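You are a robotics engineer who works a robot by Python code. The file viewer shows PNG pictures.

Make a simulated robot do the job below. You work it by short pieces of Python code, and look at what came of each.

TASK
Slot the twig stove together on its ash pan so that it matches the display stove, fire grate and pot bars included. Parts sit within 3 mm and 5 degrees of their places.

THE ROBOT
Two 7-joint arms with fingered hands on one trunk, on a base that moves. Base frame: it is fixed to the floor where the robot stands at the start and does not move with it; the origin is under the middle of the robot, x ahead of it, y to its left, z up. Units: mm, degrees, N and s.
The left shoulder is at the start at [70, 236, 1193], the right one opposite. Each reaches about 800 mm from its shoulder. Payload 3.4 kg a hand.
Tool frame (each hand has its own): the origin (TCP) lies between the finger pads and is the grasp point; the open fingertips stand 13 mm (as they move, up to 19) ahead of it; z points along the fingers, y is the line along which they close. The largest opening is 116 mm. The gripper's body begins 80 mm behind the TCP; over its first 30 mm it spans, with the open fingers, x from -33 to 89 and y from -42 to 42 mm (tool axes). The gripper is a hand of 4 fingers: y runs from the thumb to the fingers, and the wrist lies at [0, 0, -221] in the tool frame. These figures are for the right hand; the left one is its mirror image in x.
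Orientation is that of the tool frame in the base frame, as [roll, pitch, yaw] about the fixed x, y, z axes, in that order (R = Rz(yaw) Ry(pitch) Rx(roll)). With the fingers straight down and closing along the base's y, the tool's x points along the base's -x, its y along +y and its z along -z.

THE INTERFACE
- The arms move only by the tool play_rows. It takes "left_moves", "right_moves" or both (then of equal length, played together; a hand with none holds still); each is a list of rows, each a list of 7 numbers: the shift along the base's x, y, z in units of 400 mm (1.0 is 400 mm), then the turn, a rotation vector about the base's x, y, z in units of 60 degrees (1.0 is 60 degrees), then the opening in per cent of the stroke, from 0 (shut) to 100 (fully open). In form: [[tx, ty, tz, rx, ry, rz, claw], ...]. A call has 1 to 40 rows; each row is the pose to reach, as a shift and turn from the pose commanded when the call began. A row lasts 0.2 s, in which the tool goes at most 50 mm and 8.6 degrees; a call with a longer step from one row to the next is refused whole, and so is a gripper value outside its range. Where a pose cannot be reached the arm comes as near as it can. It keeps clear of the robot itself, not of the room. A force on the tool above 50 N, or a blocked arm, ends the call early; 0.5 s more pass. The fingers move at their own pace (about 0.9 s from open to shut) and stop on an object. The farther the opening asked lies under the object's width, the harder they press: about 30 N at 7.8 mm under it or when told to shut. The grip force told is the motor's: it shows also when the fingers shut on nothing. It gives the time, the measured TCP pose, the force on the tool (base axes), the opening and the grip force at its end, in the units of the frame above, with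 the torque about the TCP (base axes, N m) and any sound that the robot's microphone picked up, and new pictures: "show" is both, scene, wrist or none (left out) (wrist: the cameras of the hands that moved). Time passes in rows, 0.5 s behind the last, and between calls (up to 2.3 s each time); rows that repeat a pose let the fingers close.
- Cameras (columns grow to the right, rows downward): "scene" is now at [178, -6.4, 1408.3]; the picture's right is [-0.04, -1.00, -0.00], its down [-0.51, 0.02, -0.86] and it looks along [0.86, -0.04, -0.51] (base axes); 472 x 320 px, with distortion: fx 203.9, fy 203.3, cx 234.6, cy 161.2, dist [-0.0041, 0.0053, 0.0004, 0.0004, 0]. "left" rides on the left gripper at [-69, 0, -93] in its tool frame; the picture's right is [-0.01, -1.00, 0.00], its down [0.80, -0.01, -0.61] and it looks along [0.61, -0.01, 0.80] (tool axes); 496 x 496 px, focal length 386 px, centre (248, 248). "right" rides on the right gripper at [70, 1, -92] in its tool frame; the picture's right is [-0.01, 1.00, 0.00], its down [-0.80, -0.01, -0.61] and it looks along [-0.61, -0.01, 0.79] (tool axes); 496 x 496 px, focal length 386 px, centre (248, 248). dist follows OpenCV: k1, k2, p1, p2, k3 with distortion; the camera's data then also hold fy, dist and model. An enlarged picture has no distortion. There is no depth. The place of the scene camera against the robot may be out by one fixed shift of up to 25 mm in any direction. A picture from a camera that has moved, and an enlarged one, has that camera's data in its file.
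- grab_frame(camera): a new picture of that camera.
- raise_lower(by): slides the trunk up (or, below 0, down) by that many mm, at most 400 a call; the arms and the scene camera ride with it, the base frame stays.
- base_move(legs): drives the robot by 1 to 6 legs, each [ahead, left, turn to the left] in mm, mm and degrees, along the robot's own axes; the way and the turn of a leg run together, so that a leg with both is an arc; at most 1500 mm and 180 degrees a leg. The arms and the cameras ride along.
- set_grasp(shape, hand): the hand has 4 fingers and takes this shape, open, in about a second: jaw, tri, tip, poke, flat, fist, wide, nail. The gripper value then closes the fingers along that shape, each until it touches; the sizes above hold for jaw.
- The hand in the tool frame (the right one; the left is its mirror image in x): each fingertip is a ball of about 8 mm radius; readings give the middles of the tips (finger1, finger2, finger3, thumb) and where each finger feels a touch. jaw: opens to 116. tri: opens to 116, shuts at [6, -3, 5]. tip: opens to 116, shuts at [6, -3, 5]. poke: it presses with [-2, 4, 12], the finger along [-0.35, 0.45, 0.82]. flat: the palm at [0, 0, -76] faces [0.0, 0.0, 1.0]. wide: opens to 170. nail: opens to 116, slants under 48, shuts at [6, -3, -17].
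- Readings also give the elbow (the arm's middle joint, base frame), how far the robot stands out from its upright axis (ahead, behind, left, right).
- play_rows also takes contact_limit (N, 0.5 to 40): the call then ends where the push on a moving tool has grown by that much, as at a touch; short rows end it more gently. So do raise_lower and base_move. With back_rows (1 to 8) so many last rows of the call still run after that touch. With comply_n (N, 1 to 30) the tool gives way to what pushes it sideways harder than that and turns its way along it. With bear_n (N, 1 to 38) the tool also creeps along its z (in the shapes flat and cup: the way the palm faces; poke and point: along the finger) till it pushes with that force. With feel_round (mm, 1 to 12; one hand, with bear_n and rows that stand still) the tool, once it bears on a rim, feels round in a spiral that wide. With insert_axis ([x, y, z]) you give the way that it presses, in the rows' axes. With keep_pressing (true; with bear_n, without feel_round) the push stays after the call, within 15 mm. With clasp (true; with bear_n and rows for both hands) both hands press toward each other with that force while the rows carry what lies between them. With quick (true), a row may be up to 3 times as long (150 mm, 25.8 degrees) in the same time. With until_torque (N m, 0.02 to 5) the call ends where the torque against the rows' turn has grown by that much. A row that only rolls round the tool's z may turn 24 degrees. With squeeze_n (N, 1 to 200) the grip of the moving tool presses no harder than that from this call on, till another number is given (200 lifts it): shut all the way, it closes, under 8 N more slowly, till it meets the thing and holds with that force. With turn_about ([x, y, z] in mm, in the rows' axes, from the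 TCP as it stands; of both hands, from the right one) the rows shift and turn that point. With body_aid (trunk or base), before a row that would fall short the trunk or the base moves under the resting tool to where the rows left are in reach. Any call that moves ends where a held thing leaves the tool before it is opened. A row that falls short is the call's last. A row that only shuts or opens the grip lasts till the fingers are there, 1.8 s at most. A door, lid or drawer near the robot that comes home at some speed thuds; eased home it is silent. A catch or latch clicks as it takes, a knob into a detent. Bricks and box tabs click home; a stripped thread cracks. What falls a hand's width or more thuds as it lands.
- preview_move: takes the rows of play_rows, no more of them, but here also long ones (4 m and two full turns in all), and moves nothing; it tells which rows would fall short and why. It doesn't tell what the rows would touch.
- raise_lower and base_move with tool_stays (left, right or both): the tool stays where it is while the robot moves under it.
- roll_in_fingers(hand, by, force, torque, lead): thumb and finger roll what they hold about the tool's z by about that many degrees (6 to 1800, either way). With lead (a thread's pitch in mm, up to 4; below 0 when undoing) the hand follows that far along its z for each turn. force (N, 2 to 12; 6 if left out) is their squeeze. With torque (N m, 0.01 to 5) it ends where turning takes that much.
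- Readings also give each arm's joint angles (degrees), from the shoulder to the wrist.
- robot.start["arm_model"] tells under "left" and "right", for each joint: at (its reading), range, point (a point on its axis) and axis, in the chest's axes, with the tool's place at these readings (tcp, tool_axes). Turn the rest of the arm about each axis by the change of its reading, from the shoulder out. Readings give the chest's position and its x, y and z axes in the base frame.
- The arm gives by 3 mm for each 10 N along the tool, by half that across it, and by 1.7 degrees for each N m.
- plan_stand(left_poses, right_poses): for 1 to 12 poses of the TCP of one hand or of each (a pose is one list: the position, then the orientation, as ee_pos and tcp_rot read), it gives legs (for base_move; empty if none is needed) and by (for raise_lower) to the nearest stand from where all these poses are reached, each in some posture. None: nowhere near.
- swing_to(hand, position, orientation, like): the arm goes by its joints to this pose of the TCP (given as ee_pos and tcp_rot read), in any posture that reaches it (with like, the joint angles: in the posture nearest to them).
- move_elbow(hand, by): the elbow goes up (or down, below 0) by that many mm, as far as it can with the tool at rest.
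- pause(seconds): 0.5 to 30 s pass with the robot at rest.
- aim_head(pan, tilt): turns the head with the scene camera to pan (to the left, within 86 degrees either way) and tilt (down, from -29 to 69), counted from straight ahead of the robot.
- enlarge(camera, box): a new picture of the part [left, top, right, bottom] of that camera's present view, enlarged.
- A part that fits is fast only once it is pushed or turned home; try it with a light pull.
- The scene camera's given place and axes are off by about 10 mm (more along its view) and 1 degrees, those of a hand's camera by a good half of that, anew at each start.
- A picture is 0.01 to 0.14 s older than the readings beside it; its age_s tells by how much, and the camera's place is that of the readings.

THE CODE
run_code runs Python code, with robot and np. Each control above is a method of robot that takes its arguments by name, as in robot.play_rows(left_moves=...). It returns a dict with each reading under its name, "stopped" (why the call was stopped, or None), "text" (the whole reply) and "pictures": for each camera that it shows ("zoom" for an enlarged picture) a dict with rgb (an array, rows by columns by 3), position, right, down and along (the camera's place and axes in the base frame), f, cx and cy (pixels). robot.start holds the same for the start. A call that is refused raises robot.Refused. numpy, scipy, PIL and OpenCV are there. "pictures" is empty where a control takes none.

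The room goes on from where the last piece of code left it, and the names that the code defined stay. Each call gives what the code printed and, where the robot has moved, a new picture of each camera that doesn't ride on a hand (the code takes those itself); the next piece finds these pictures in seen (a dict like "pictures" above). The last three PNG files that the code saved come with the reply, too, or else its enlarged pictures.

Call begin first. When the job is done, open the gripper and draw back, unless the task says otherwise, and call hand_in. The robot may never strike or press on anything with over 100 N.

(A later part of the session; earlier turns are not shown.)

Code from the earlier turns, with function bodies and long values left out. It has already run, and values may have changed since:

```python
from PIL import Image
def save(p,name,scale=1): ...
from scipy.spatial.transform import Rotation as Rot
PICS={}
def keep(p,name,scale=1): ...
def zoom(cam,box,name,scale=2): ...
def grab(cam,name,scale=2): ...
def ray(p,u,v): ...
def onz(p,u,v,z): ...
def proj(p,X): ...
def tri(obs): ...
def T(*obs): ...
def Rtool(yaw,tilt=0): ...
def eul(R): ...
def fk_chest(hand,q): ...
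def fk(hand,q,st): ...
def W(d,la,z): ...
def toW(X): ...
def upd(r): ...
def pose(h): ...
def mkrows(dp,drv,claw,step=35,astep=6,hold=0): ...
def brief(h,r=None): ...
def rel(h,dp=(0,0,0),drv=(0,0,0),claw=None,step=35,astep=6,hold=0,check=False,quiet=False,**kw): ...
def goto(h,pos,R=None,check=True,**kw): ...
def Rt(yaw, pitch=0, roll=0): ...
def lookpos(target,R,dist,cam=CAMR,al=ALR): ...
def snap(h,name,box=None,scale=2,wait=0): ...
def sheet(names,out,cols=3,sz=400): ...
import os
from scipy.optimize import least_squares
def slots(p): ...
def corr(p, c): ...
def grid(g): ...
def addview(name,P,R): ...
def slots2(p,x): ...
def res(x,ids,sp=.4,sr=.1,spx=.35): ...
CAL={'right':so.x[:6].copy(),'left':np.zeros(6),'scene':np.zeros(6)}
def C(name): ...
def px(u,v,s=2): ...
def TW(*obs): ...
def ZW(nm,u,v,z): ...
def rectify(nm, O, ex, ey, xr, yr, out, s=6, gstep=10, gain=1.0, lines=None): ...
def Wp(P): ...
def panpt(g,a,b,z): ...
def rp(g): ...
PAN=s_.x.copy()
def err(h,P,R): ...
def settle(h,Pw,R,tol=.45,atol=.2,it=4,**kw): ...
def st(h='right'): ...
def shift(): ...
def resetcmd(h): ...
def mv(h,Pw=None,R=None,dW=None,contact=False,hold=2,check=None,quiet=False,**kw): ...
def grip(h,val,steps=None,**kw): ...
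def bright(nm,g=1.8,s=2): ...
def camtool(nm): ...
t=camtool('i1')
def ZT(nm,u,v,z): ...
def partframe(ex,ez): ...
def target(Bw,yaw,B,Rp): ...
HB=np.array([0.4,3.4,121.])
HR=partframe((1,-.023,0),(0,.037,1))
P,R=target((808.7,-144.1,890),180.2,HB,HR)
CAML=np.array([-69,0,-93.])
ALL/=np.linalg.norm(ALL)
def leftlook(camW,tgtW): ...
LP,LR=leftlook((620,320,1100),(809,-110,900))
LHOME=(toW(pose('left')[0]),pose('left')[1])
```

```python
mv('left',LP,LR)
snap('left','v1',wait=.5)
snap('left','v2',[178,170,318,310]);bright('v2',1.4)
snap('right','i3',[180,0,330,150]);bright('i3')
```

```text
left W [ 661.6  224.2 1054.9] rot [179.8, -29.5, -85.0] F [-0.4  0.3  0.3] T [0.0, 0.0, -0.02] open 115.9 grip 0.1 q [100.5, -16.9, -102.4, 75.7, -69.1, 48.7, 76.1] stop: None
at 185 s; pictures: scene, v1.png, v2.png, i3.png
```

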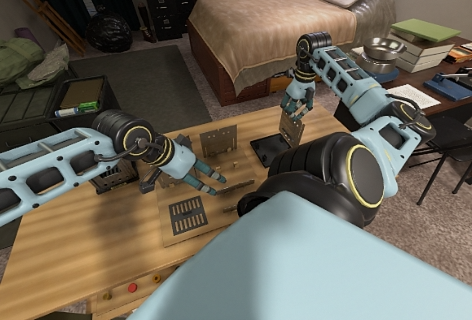

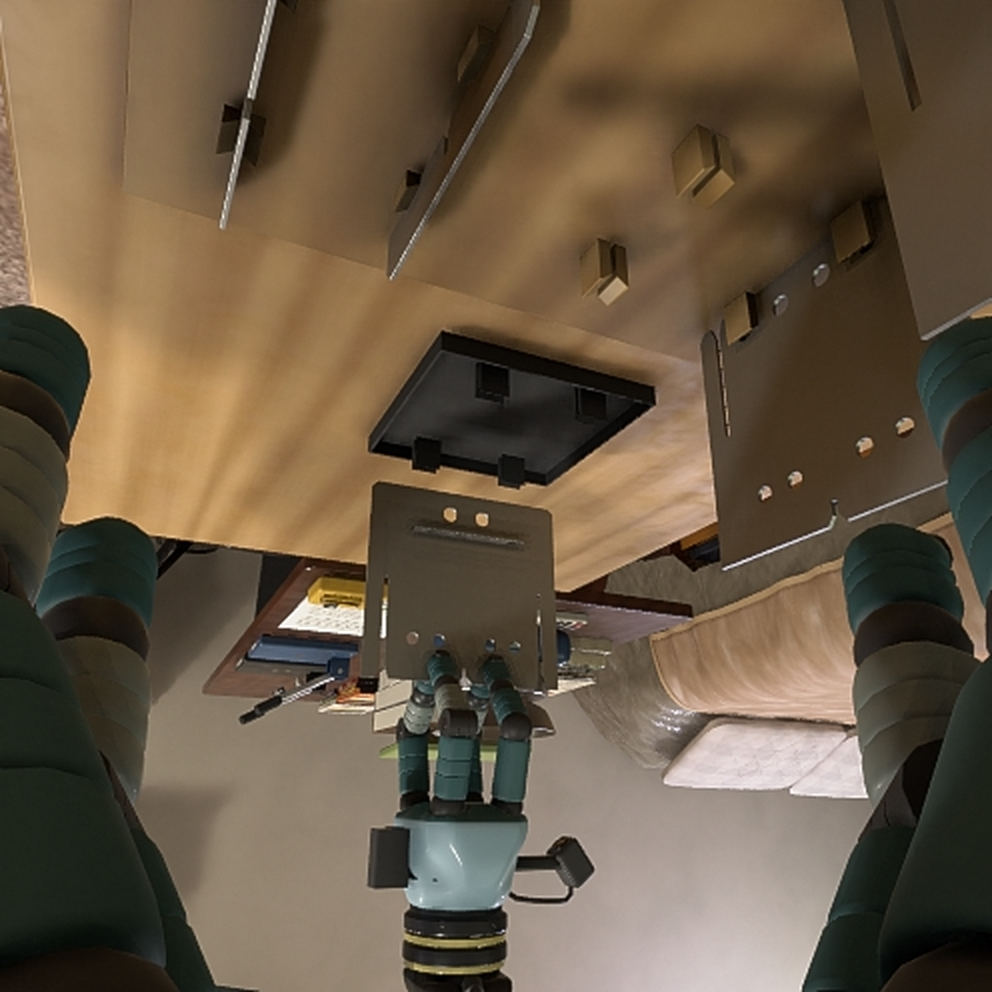

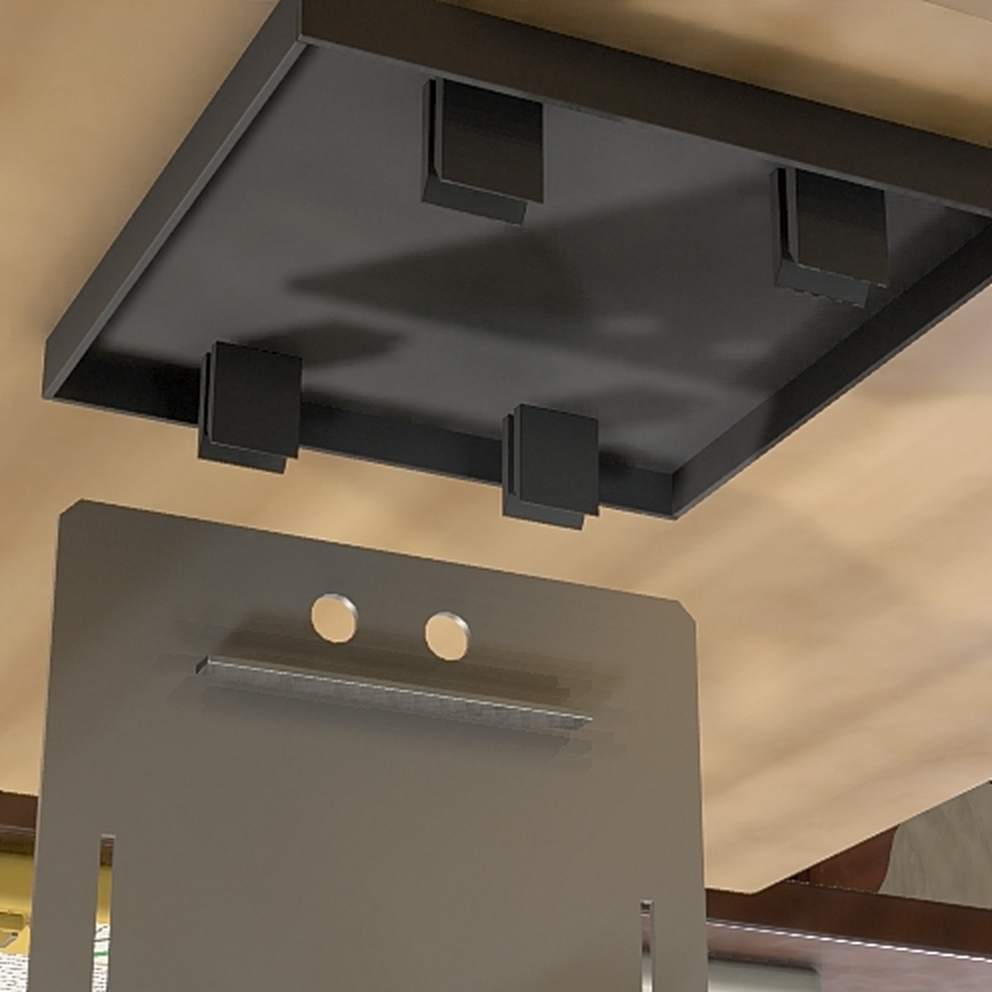

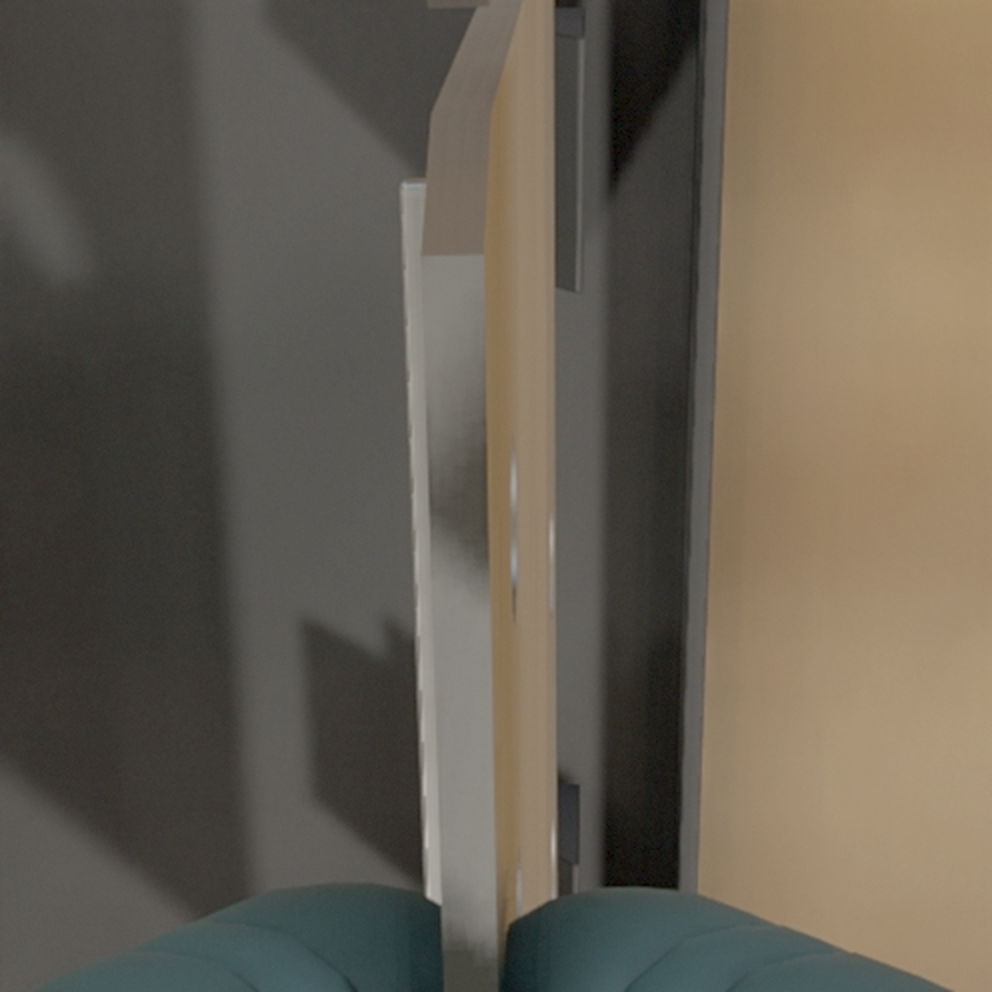

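```python
def fitcam(obs,x0=np.zeros(6),sp=5,sr=.7):
    def f(x):
        o=[]
        for nm,u,v,Pw in obs:
            q=corr(PICS[nm],x);X=Wp(Pw);o+=list((proj(q,X)-np.array(px(u,v)))/q['f']*np.linalg.norm(X-q['position'])/.3)
        return np.r_[o,(x[:3]-x0[:3])/sp,(x[3:]-x0[3:])/sr]
    s=least_squares(f,x0);print(np.round(s.x,2).tolist(),np.round(s.fun*.3,1));return s.x
def pc(a,b,z=863.): return panpt(PAN,a*70.4,b*70.4,z)
CAL['left']=fitcam([('v2',301,38,pc(-1,1)),('v2',44,398,pc(-1,-1)),('v2',677,520,pc(1,-1)),('v1',656,403,pc(1,1)),('v1',368,451,pc(-1,-1))])
rectify('v2',(809,-143.1,852),(-1,0,0),(0,0,1),(-80,80),(-10,110),'a.png',gain=1.4)
for nm,u,v in (('i3',553,20),('i3',555,450),('i3',557,860)): print('bottom +y face',ZW(nm,u,v,890))
for u,v in ((584,37),(580,291),(579,866)): print('clip outer top',ZW('i3',u,v,876))
```

```text
[-2.83, -1.78, 3.52, -0.58, 0.65, -0.06] [-0.2 -0.8 -0.1 -0.3 -0.1 -0.6  0.   0.7  0.4  0.9 -0.2 -0.1  0.2 -0.3
  0.3 -0. ]
bottom +y face [ 851.5 -147.   890. ]
bottom +y face [ 822.5 -147.2  890. ]
bottom +y face [ 789.3 -147.5  890. ]
clip outer top [ 849.2 -149.3  876. ]
clip outer top [ 831.6 -149.1  876. ]
clip outer top [ 783.6 -149.4  876. ]
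at 185 s; pictures: a.png
```

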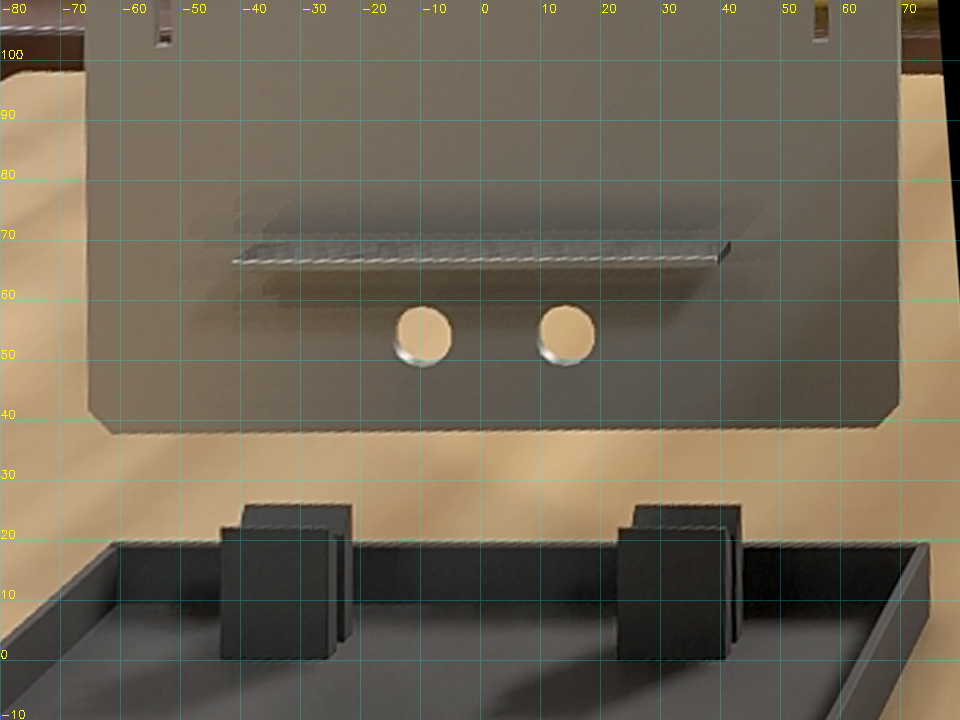

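```python
def both(i,lbox=[178,150,318,290],rbox=[180,0,330,150]):
    snap('left','v',lbox);p=PICS['v'];im=(255*(p['rgb']/255.)**(1/1.4)).astype(np.uint8)[::-1,::-1]
    snap('right','w',rbox);p=PICS['w'];im2=(255*(p['rgb']/255.)**(1/1.6)).astype(np.uint8)
    os.remove('v.png');os.remove('w.png')
    Image.fromarray(np.hstack([im,im2])).resize((1488,744),Image.LANCZOS).save('both%s.png'%i)
P0=np.array([808.4,-144.6,0])
mv('right',P0+[0,0,1001],R,step=4)
both(1)
mv('right',P0+[0,0,990],R,step=2,contact_limit=4)
both(2)
```

```text
right W [ 808.4 -144.5 1001. ] rot [-178.1, 0.2, -19.9] F [ 0.1  0.  -3.1] T [-0.0, 0.01, 0.01] open 11.0 grip 29.8 q [-50.3, 61.2, 65.3, 84.6, -107.2, 99.0, -86.0] stop: None
right W [ 807.8 -145.3  990.4] rot [-178.1, -0.2, -20.5] F [ 0.7  0.4 -2.1] T [-0.03, 0.02, -0.01] open 11.0 grip 29.7 q [-50.2, 60.4, 63.9, 85.2, -107.6, 97.3, -85.3] stop: None
at 189 s; pictures: scene, both1.png, both2.png
```

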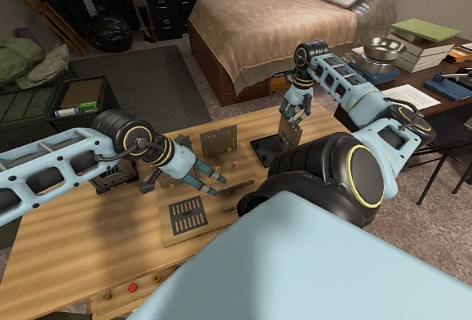

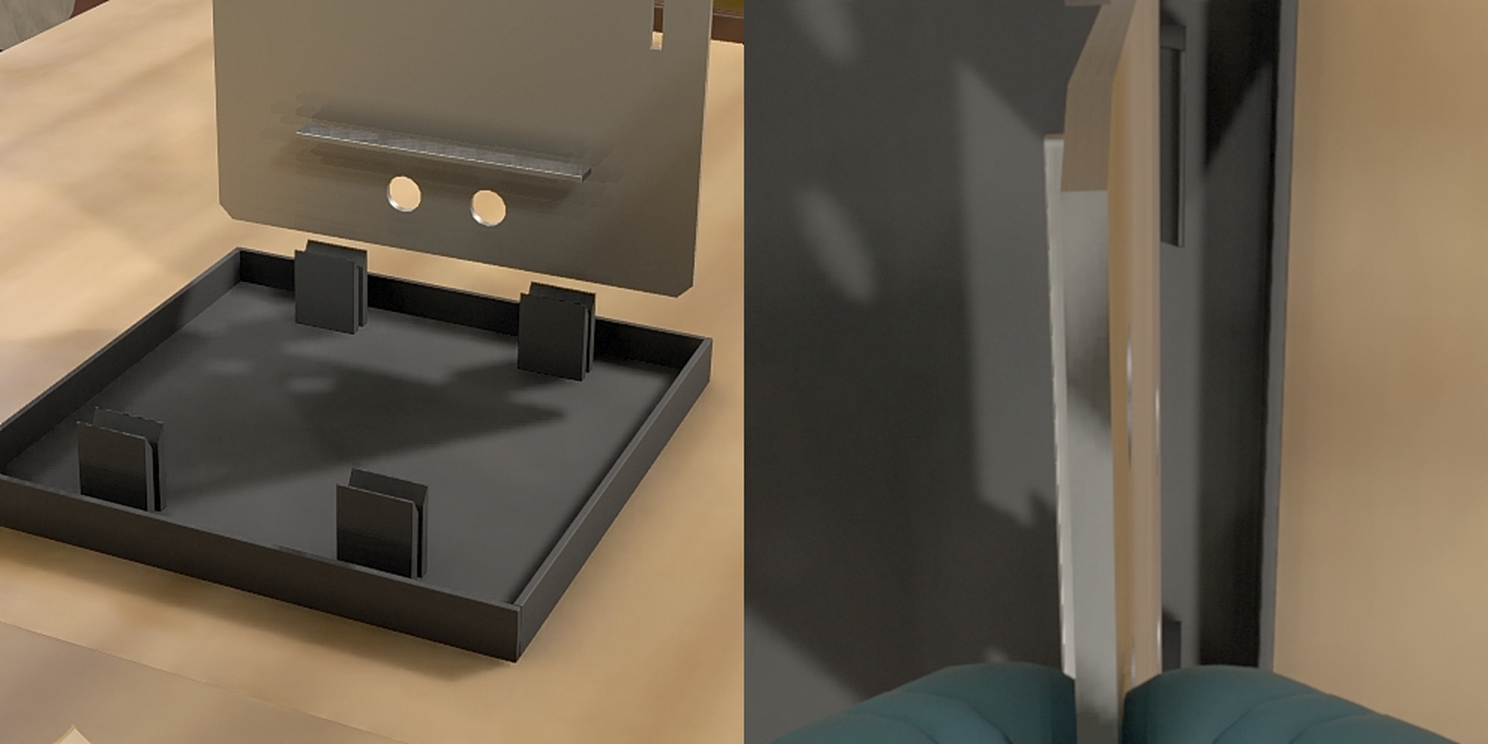

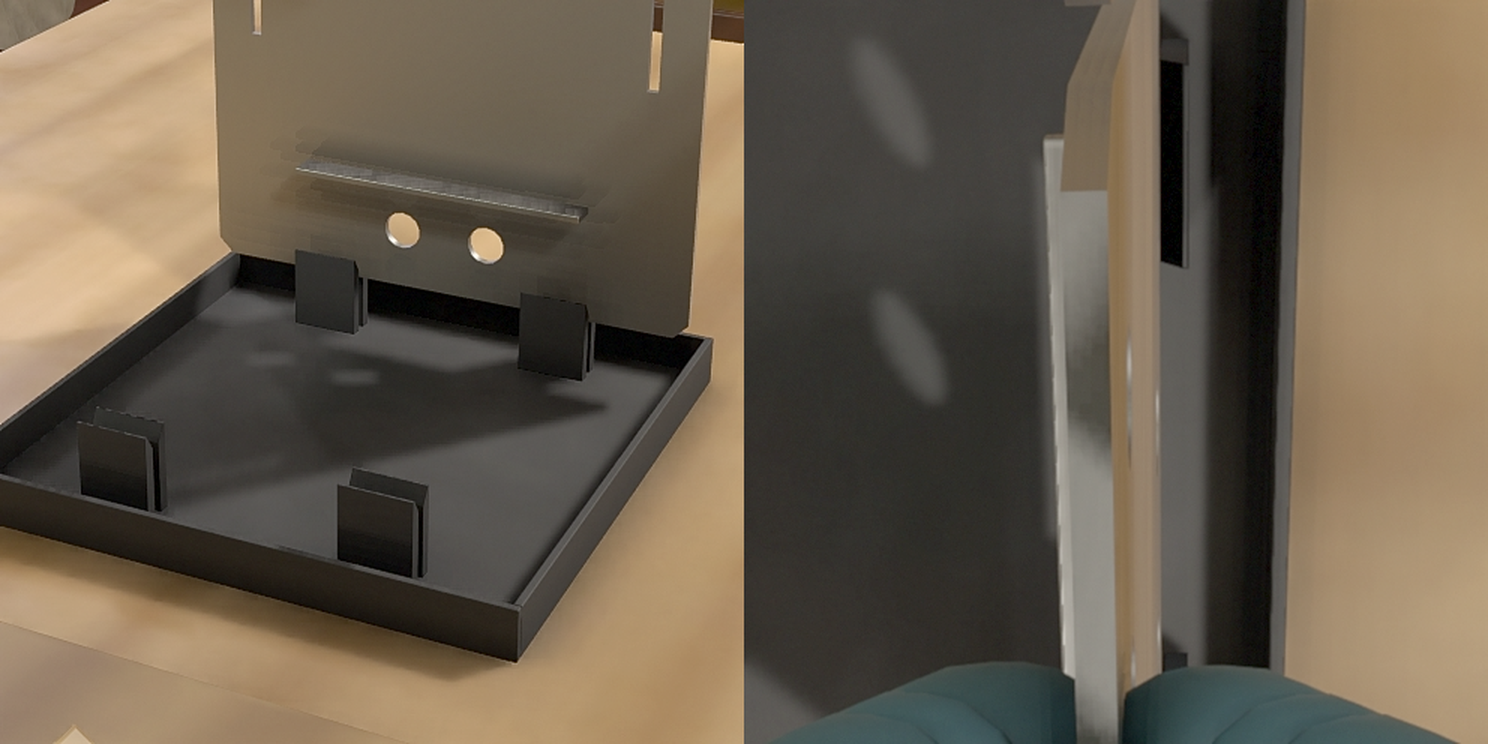

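```python
r=mv('right',P0+[0,0,980],R,step=2,contact_limit=4,contact=True)
if not r['stopped']: r=mv('right',P0+[0,0,970],R,step=1,contact_limit=4,contact=True)
both(1)
```

```text
right W [ 807.5 -142.6  979.1] rot [-178.1, -0.1, -20.5] F [ 0.1  0.3 -2.1] T [-0.03, 0.01, 0.01] open 11.0 grip 29.8 q [-50.0, 60.2, 62.2, 84.8, -107.7, 95.6, -85.3] stop: None
right W [ 807.3 -144.7  974.8] rot [-178.2, -0.2, -20.5] F [-0.1 -0.9 -1.3] T [0.0, -0.01, 0.01] open 10.9 grip 29.5 q [-49.9, 60.0, 61.3, 84.6, -107.8, 94.7, -85.3] stop: stopped in row 10 (right hand): the force on the tool changed by as much as was asked; the commanded pose now lies on the row's line, as far along as the tool got
at 193 s; pictures: scene, both1.png
```

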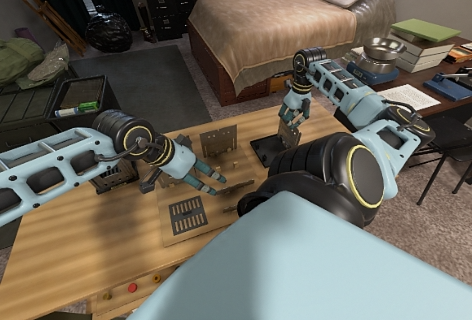

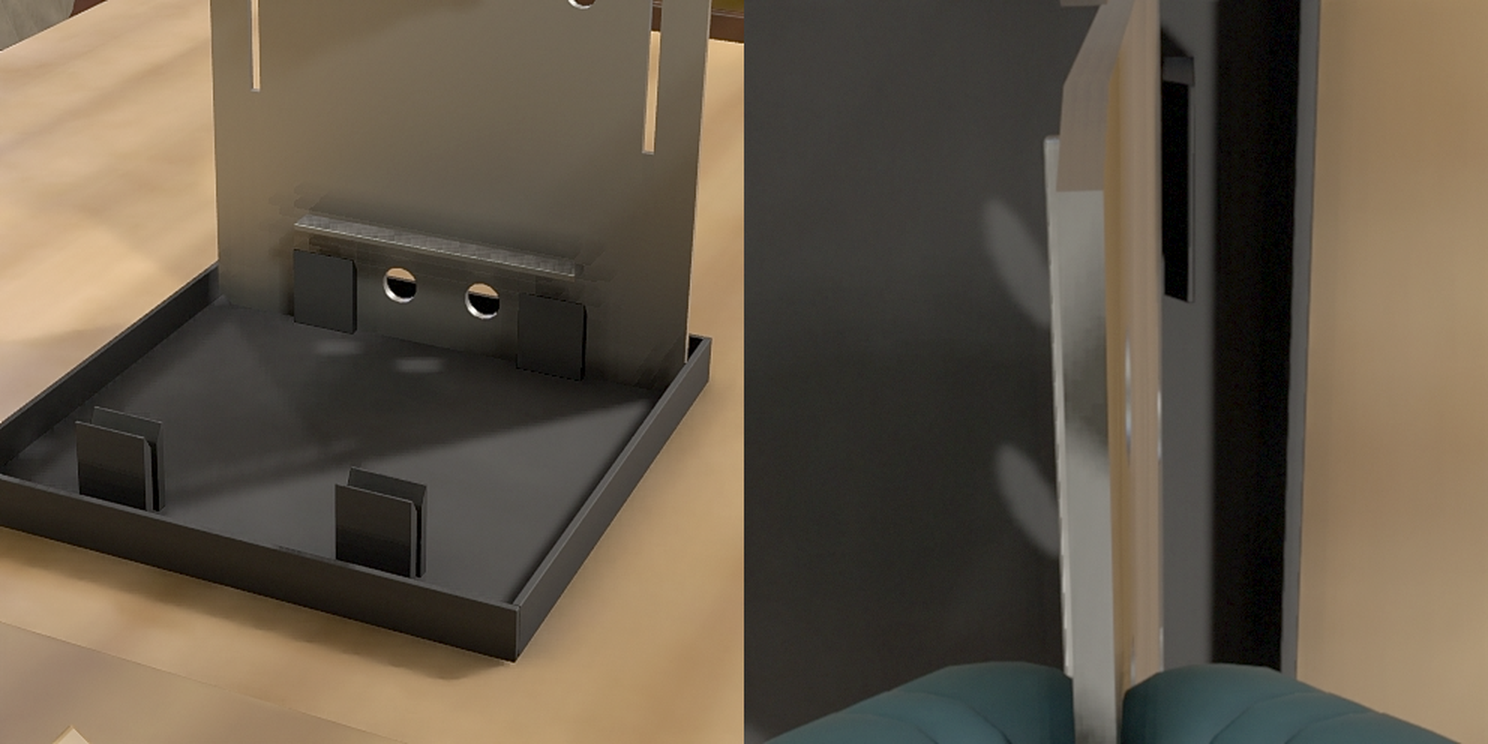

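```python
grip('right',30,[4,8,12,18,24])
mv('right',dW=(0,0,45),step=10)
mv('right',(850,-110,1040),Rt(180),step=20)
snap('right','q1',wait=.5)
both(1)
```

```text
right W [ 807.3 -145.2  974.7] rot [-178.1, -0.2, -20.5] F [-0.2 -0.3  0.1] T [-0.01, -0.03, -0.02] open 35.3 grip 0.1 q [-49.9, 60.1, 61.2, 84.3, -107.7, 94.6, -85.5] stop: None
   right_fingertips: [[19.1, 24.9, 5.2], [-18.9, 25.2, 4.8], [-18.6, -25.4, 5.1], [19.7, -26.1, 5.5]]
right W [ 805.5 -143.5 1019.6] rot [-178.1, -0.2, -20.5] F [0.2 0.3 0.2] T [-0.02, 0.02, 0.03] open 35.3 grip 0.0 q [-50.3, 61.1, 68.2, 86.3, -107.5, 101.7, -84.8] stop: None
right W [ 852.7 -107.7 1041. ] rot [-179.5, 0.1, -18.8] F [-0.2 -0.5 -0.3] T [0.03, 0.04, 0.02] open 35.3 grip 0.0 q [-47.4, 72.6, 61.6, 80.0, -103.5, 100.3, -81.1] stop: None
at 199 s; pictures: scene, q1.png, both1.png
```

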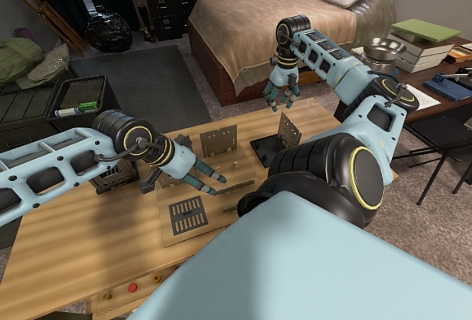

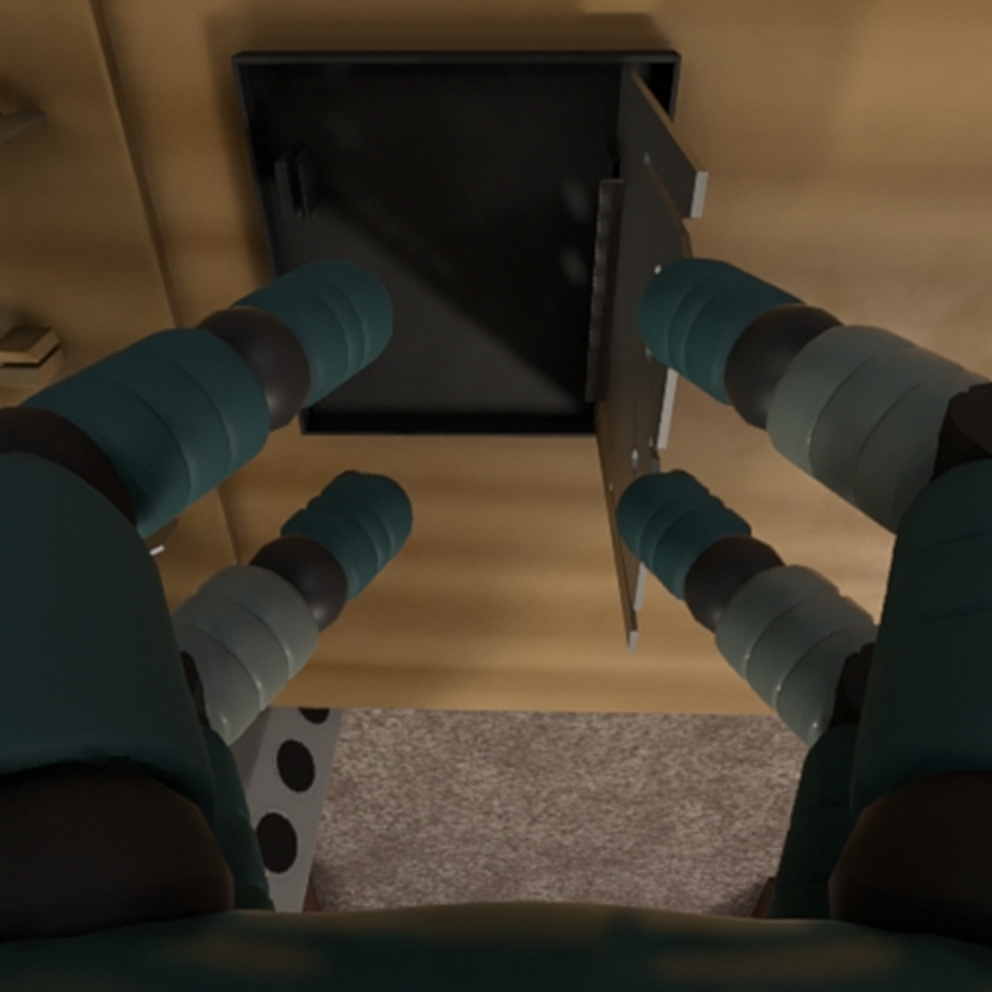

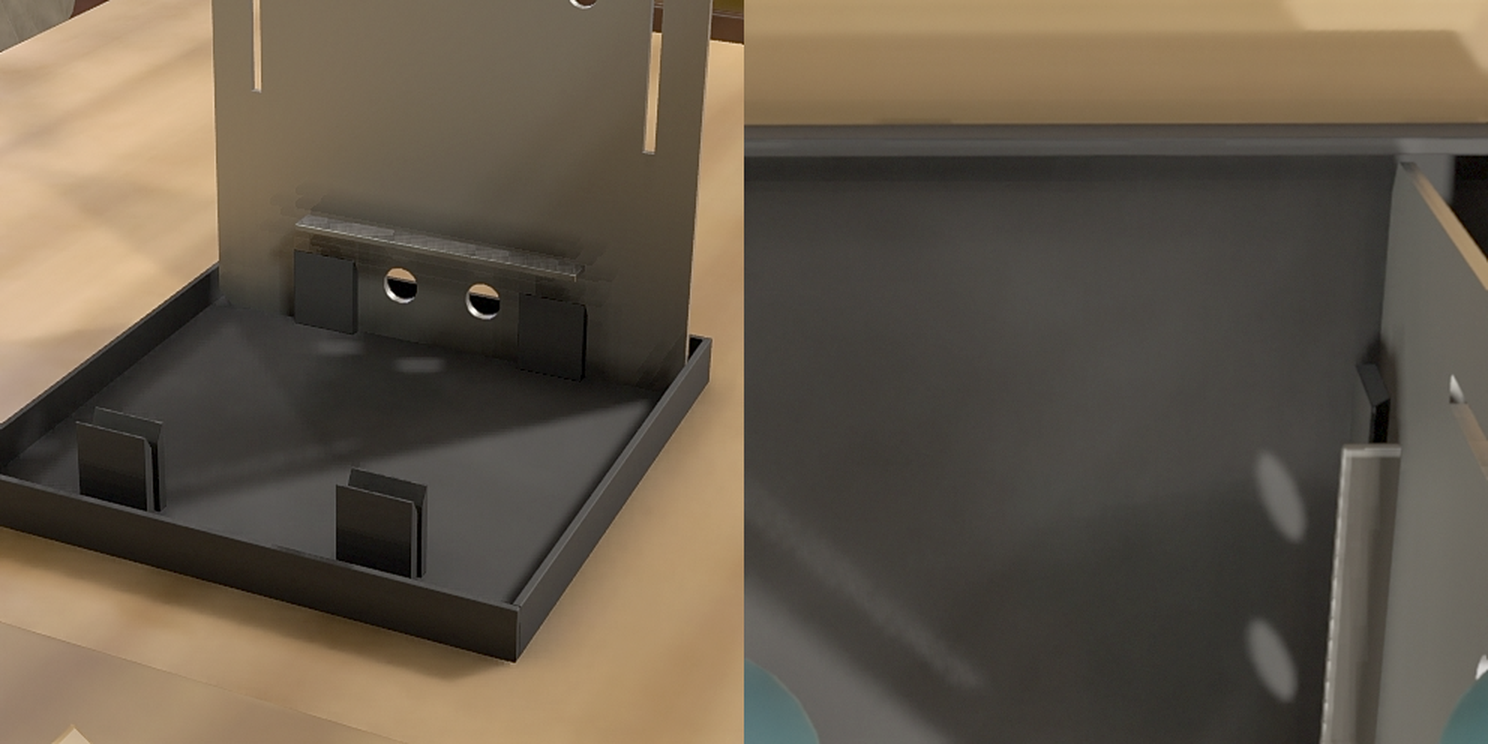

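```python
print('top far',ZW('q1',702,172,983),'near',ZW('q1',632,647,983))
print('pan',ZW('q1',233,58,863),ZW('q1',680,56,863),ZW('q1',301,434,863))
def left_away():
    mv('left',LP+[-40,100,80],LR,quiet=True);mv('left',(540,560,1200),LR)
def left_in():
    mv('left',LP+[-40,100,80],LR,quiet=True);mv('left',LP,LR)
left_away()
mv('right',(830,0,1060),Rt(135),quiet=True)
mv('right',(866,200,1060),Rt(89.35),quiet=True)
mv('right',(866,270,1030),Rt(89.35),step=20)
snap('right','g2',[148,0,368,400],scale=2)
rectify('g2',(866,284,989.5),(0,-1,0),(1,0,0),(-80,80),(-20,20),'a.png',gain=1.5)
rectify('k1',(866,284,989.5),(0,-1,0),(1,0,0),(-80,80),(-20,20),'b.png',gain=1.5)
```

```text
top far [ 875.2 -143.8  983. ] near [ 741.4 -144.3  983. ]
pan [878.5 -19.4 863. ] [ 879.2 -159.8  863. ] [738.5 -19.3 863. ]
left W [ 539.1  559.7 1199.7] rot [180.0, -29.6, -85.1] F [-0.4  0.5  1. ] T [0.0, 0.0, 0.01] open 115.9 grip 0.1 q [109.7, 48.1, -90.4, 106.4, -53.8, 77.4, 48.5] stop: None
right W [ 867.5  270.1 1030.1] rot [179.9, 0.3, -109.4] F [-0.6  0.2 -0.4] T [-0.02, -0.03, 0.01] open 35.4 grip 0.2 q [-56.7, 130.5, 38.2, 83.9, -64.7, 68.8, 54.8] stop: None
at 209 s; pictures: scene, g2.png, a.png, b.png
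```

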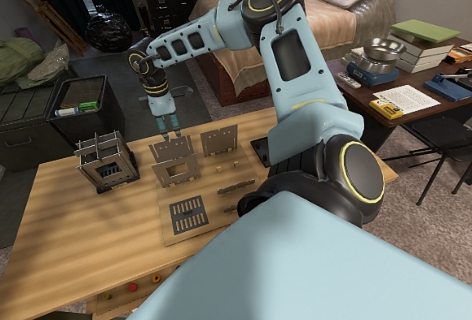

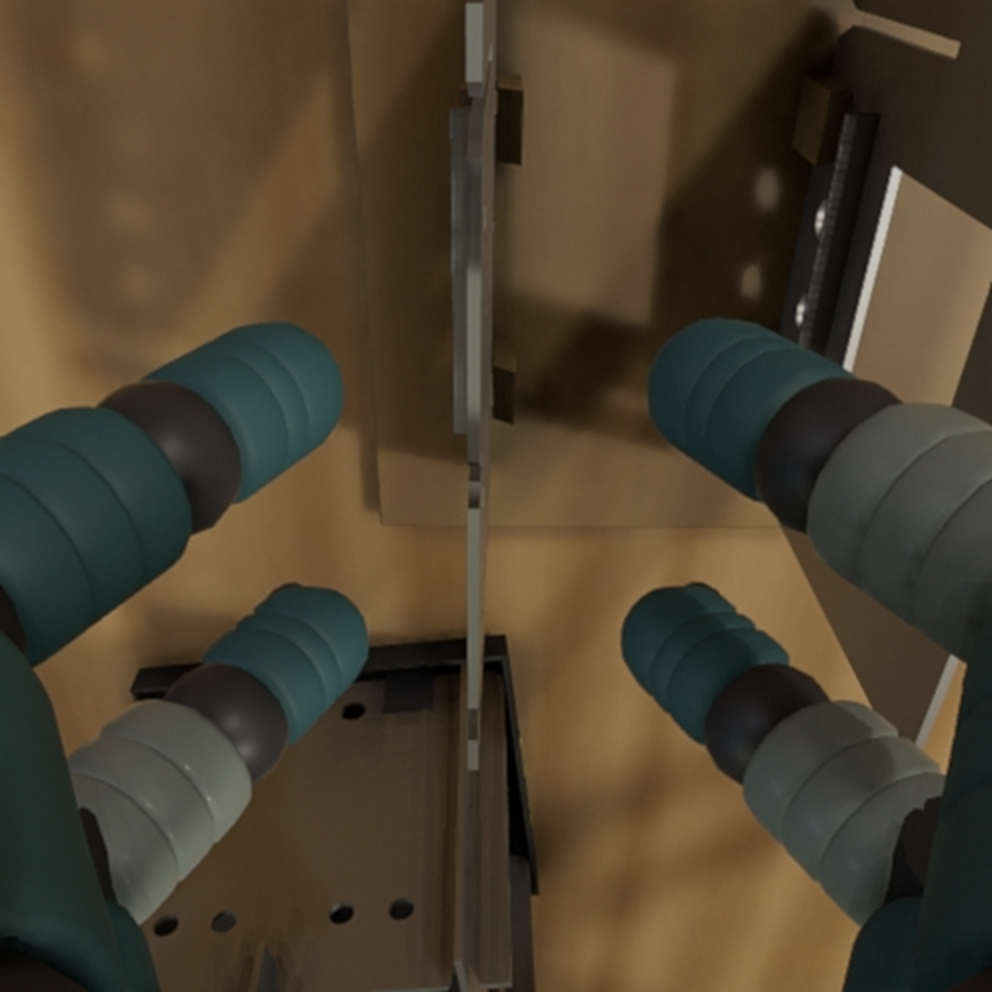

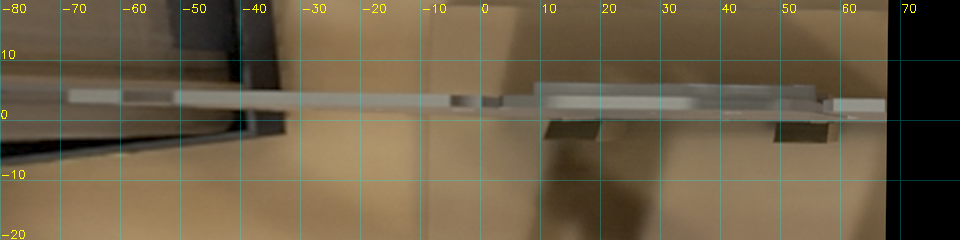

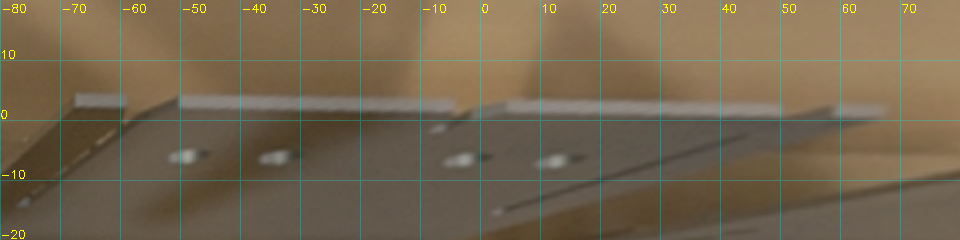

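```python
Y=Rt(89.35)
mv('right',(866.5,284.4,1005),Y,step=12)
mv('right',(866.5,284.4,990),Y,contact_limit=6)
r=mv('right',(866.5,284.4,980),Y,contact_limit=6)
assert not r['stopped']
r=grip('right',0,[20,12,6,3]);GP=toW(pose('right')[0])
snap('right','g4')
mv('right',dW=(0,0,8),step=4,contact=True)
mv('right',dW=(0,0,22),step=6)
mv('right',(866.5,284.4,1130),Y,step=15)
snap('right','g5')
```

```text
right W [ 867.5  282.6 1004.6] rot [-179.9, -0.1, -109.8] F [ 0.2 -0.5 -0.3] T [0.01, -0.02, -0.01] open 35.4 grip 0.0 q [-60.9, 133.7, 38.2, 81.9, -64.2, 65.1, 56.1] stop: None
right W [868.3 285.4 988.1] rot [-179.9, -0.1, -109.8] F [0.5 0.2 0.4] T [0.02, -0.02, 0.03] open 35.4 grip 0.1 q [-63.0, 134.6, 37.9, 81.0, -64.1, 63.3, 56.0] stop: None
right W [867.2 282.3 978.5] rot [-180.0, -0.1, -109.8] F [-0.3 -0.   0. ] T [0.03, 0.0, -0.02] open 35.4 grip 0.1 q [-64.1, 134.8, 37.6, 80.8, -64.2, 62.0, 56.0] stop: None
right W [867.  282.  978.2] rot [-180.0, -0.1, -109.8] F [ 0.7 -0.3 -0.7] T [-0.02, 0.02, 0.02] open 6.9 grip 30.1 q [-64.2, 134.7, 37.6, 80.9, -64.3, 61.9, 56.0] stop: None
   right_fingertips: [[19.0, 5.2, 1.8], [-19.3, 4.6, 2.5], [-18.8, -5.8, 2.1], [18.7, -6.2, 2.4]]
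   right_touch: [[19.5, 1.0, 1.9], [-19.5, 0.2, 1.5], [-18.7, -1.1, 2.1], [19.7, -0.9, 2.6]]
right W [867.7 283.2 989.1] rot [-179.9, -0.1, -109.8] F [ 0.6 -0.1 -4. ] T [-0.03, -0.0, -0.02] open 6.9 grip 30.1 q [-62.7, 134.4, 37.4, 81.6, -64.2, 62.9, 56.2] stop: None
right W [ 866.2  282.7 1009.1] rot [-180.0, -0.1, -109.8] F [-0.5 -0.1 -1.9] T [0.0, 0.02, 0.03] open 6.9 grip 30.2 q [-59.6, 133.8, 37.3, 82.5, -63.6, 65.4, 56.1] stop: None
right W [ 867.6  285.6 1128.6] rot [-180.0, -0.1, -109.8] F [ 0.2 -0.5 -2.5] T [-0.0, 0.01, 0.02] open 6.9 grip 29.5 q [-47.7, 134.3, 40.6, 79.9, -59.3, 80.6, 54.4] stop: None
at 221 s; pictures: scene, g4.png, g5.png
```

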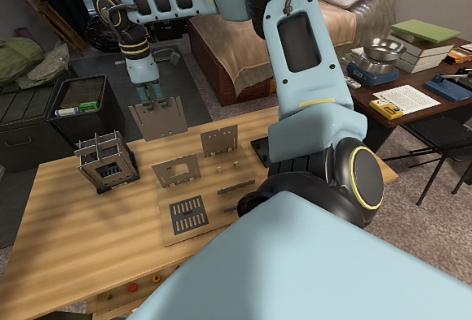

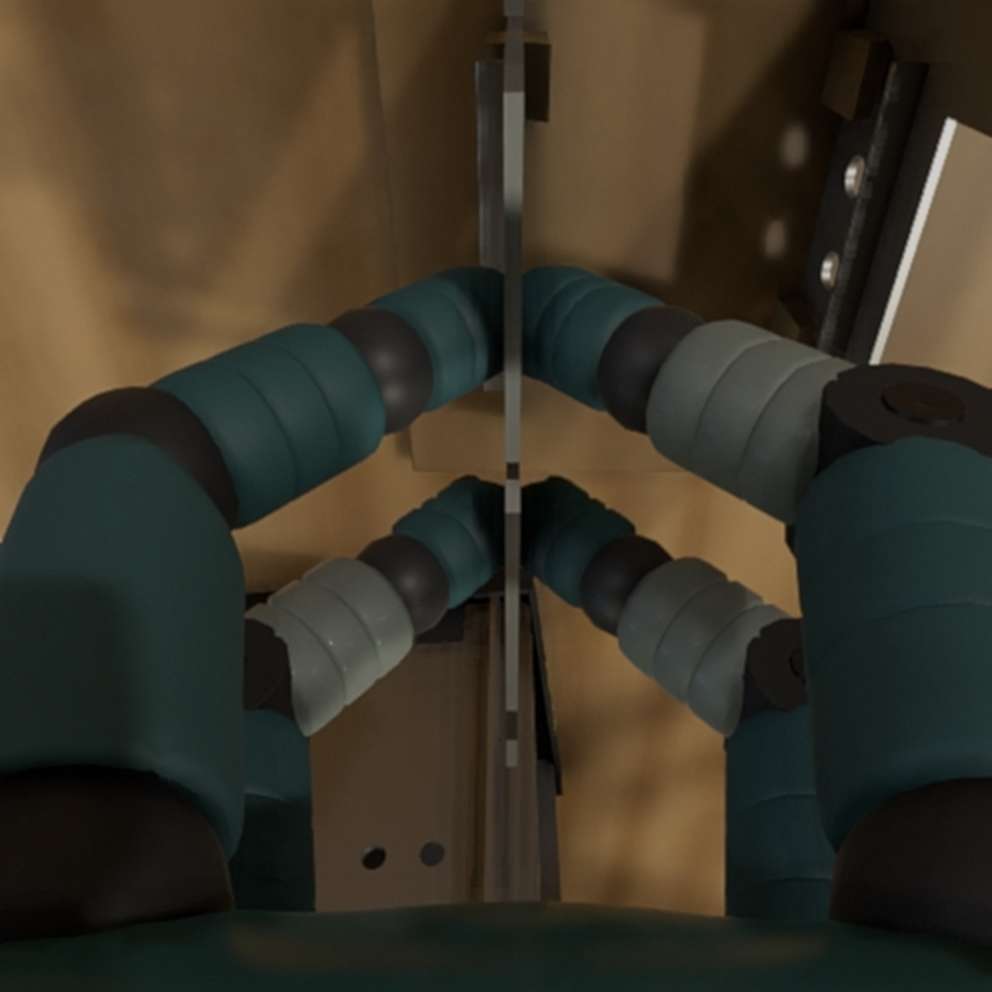

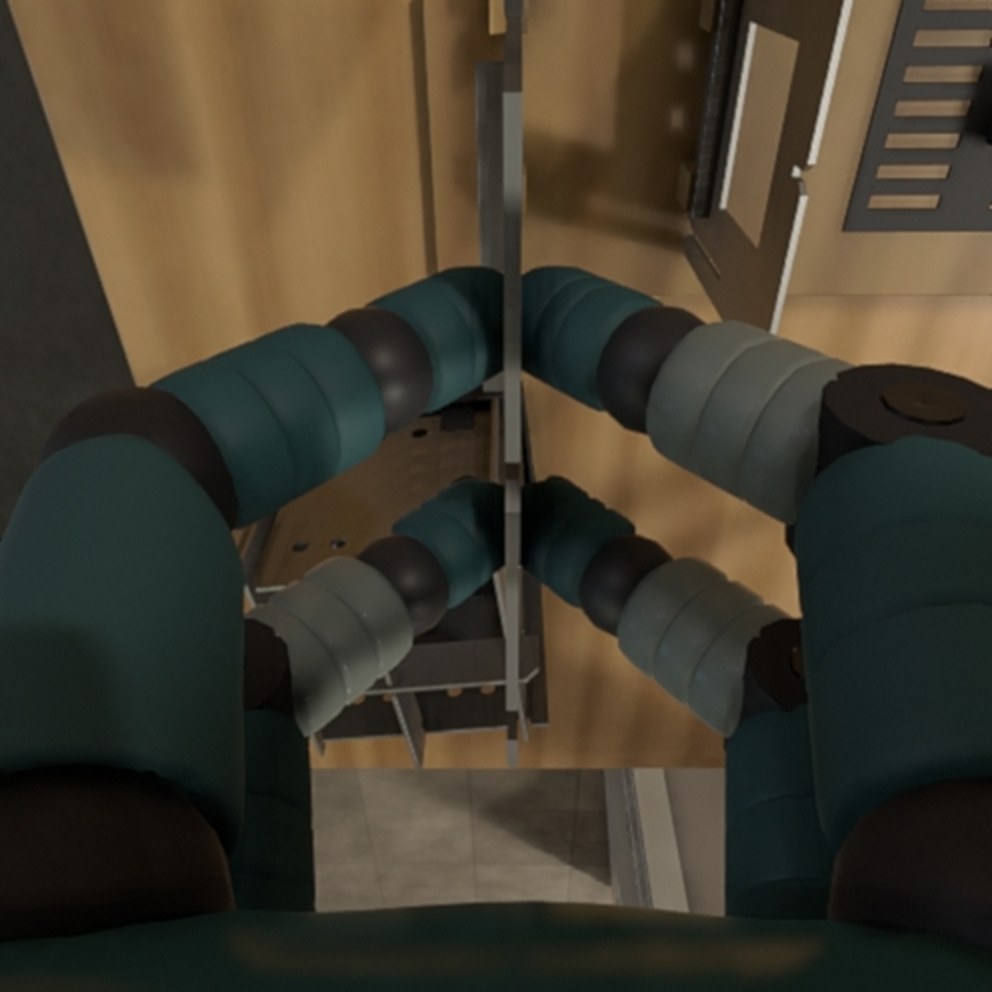

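```python
r=mv('right',(830,120,1130),Rt(60),step=15,astep=3)
r=r and mv('right',(809,-34.7,1130),Rt(0.2),step=15,astep=3)
r=r and mv('right',(811,-34.7,1015),Rt(0.2),step=12)
snap('right','i1')
snap('right','i3',[180,0,330,150]);bright('i3')
snap('right','i4',[156,190,356,390]);bright('i4')
```

```text
right W [ 830.7  119.8 1127.4] rot [179.8, -0.4, -138.8] F [-0.5  0.2 -2.4] T [-0.01, -0.01, -0.01] open 6.6 grip 30.2 q [-14.4, 98.9, 23.3, 100.5, -79.9, 97.2, 78.4] stop: None
right W [ 807.9  -36.4 1131.6] rot [-179.9, 0.3, 161.2] F [-0.4  0.4 -2.7] T [-0.01, -0.04, -0.02] open 6.6 grip 30.1 q [-50.0, 72.4, 75.8, 99.4, -98.2, 115.3, 115.7] stop: None
right W [ 812.4  -34.2 1015.3] rot [-179.9, 0.1, 161.3] F [ 0.4  0.  -3.1] T [-0.01, 0.02, 0.02] open 6.6 grip 30.3 q [-51.8, 66.9, 59.8, 100.7, -103.1, 97.8, 114.8] stop: None
at 232 s; pictures: scene, i1.png, i3.png, i4.png
```

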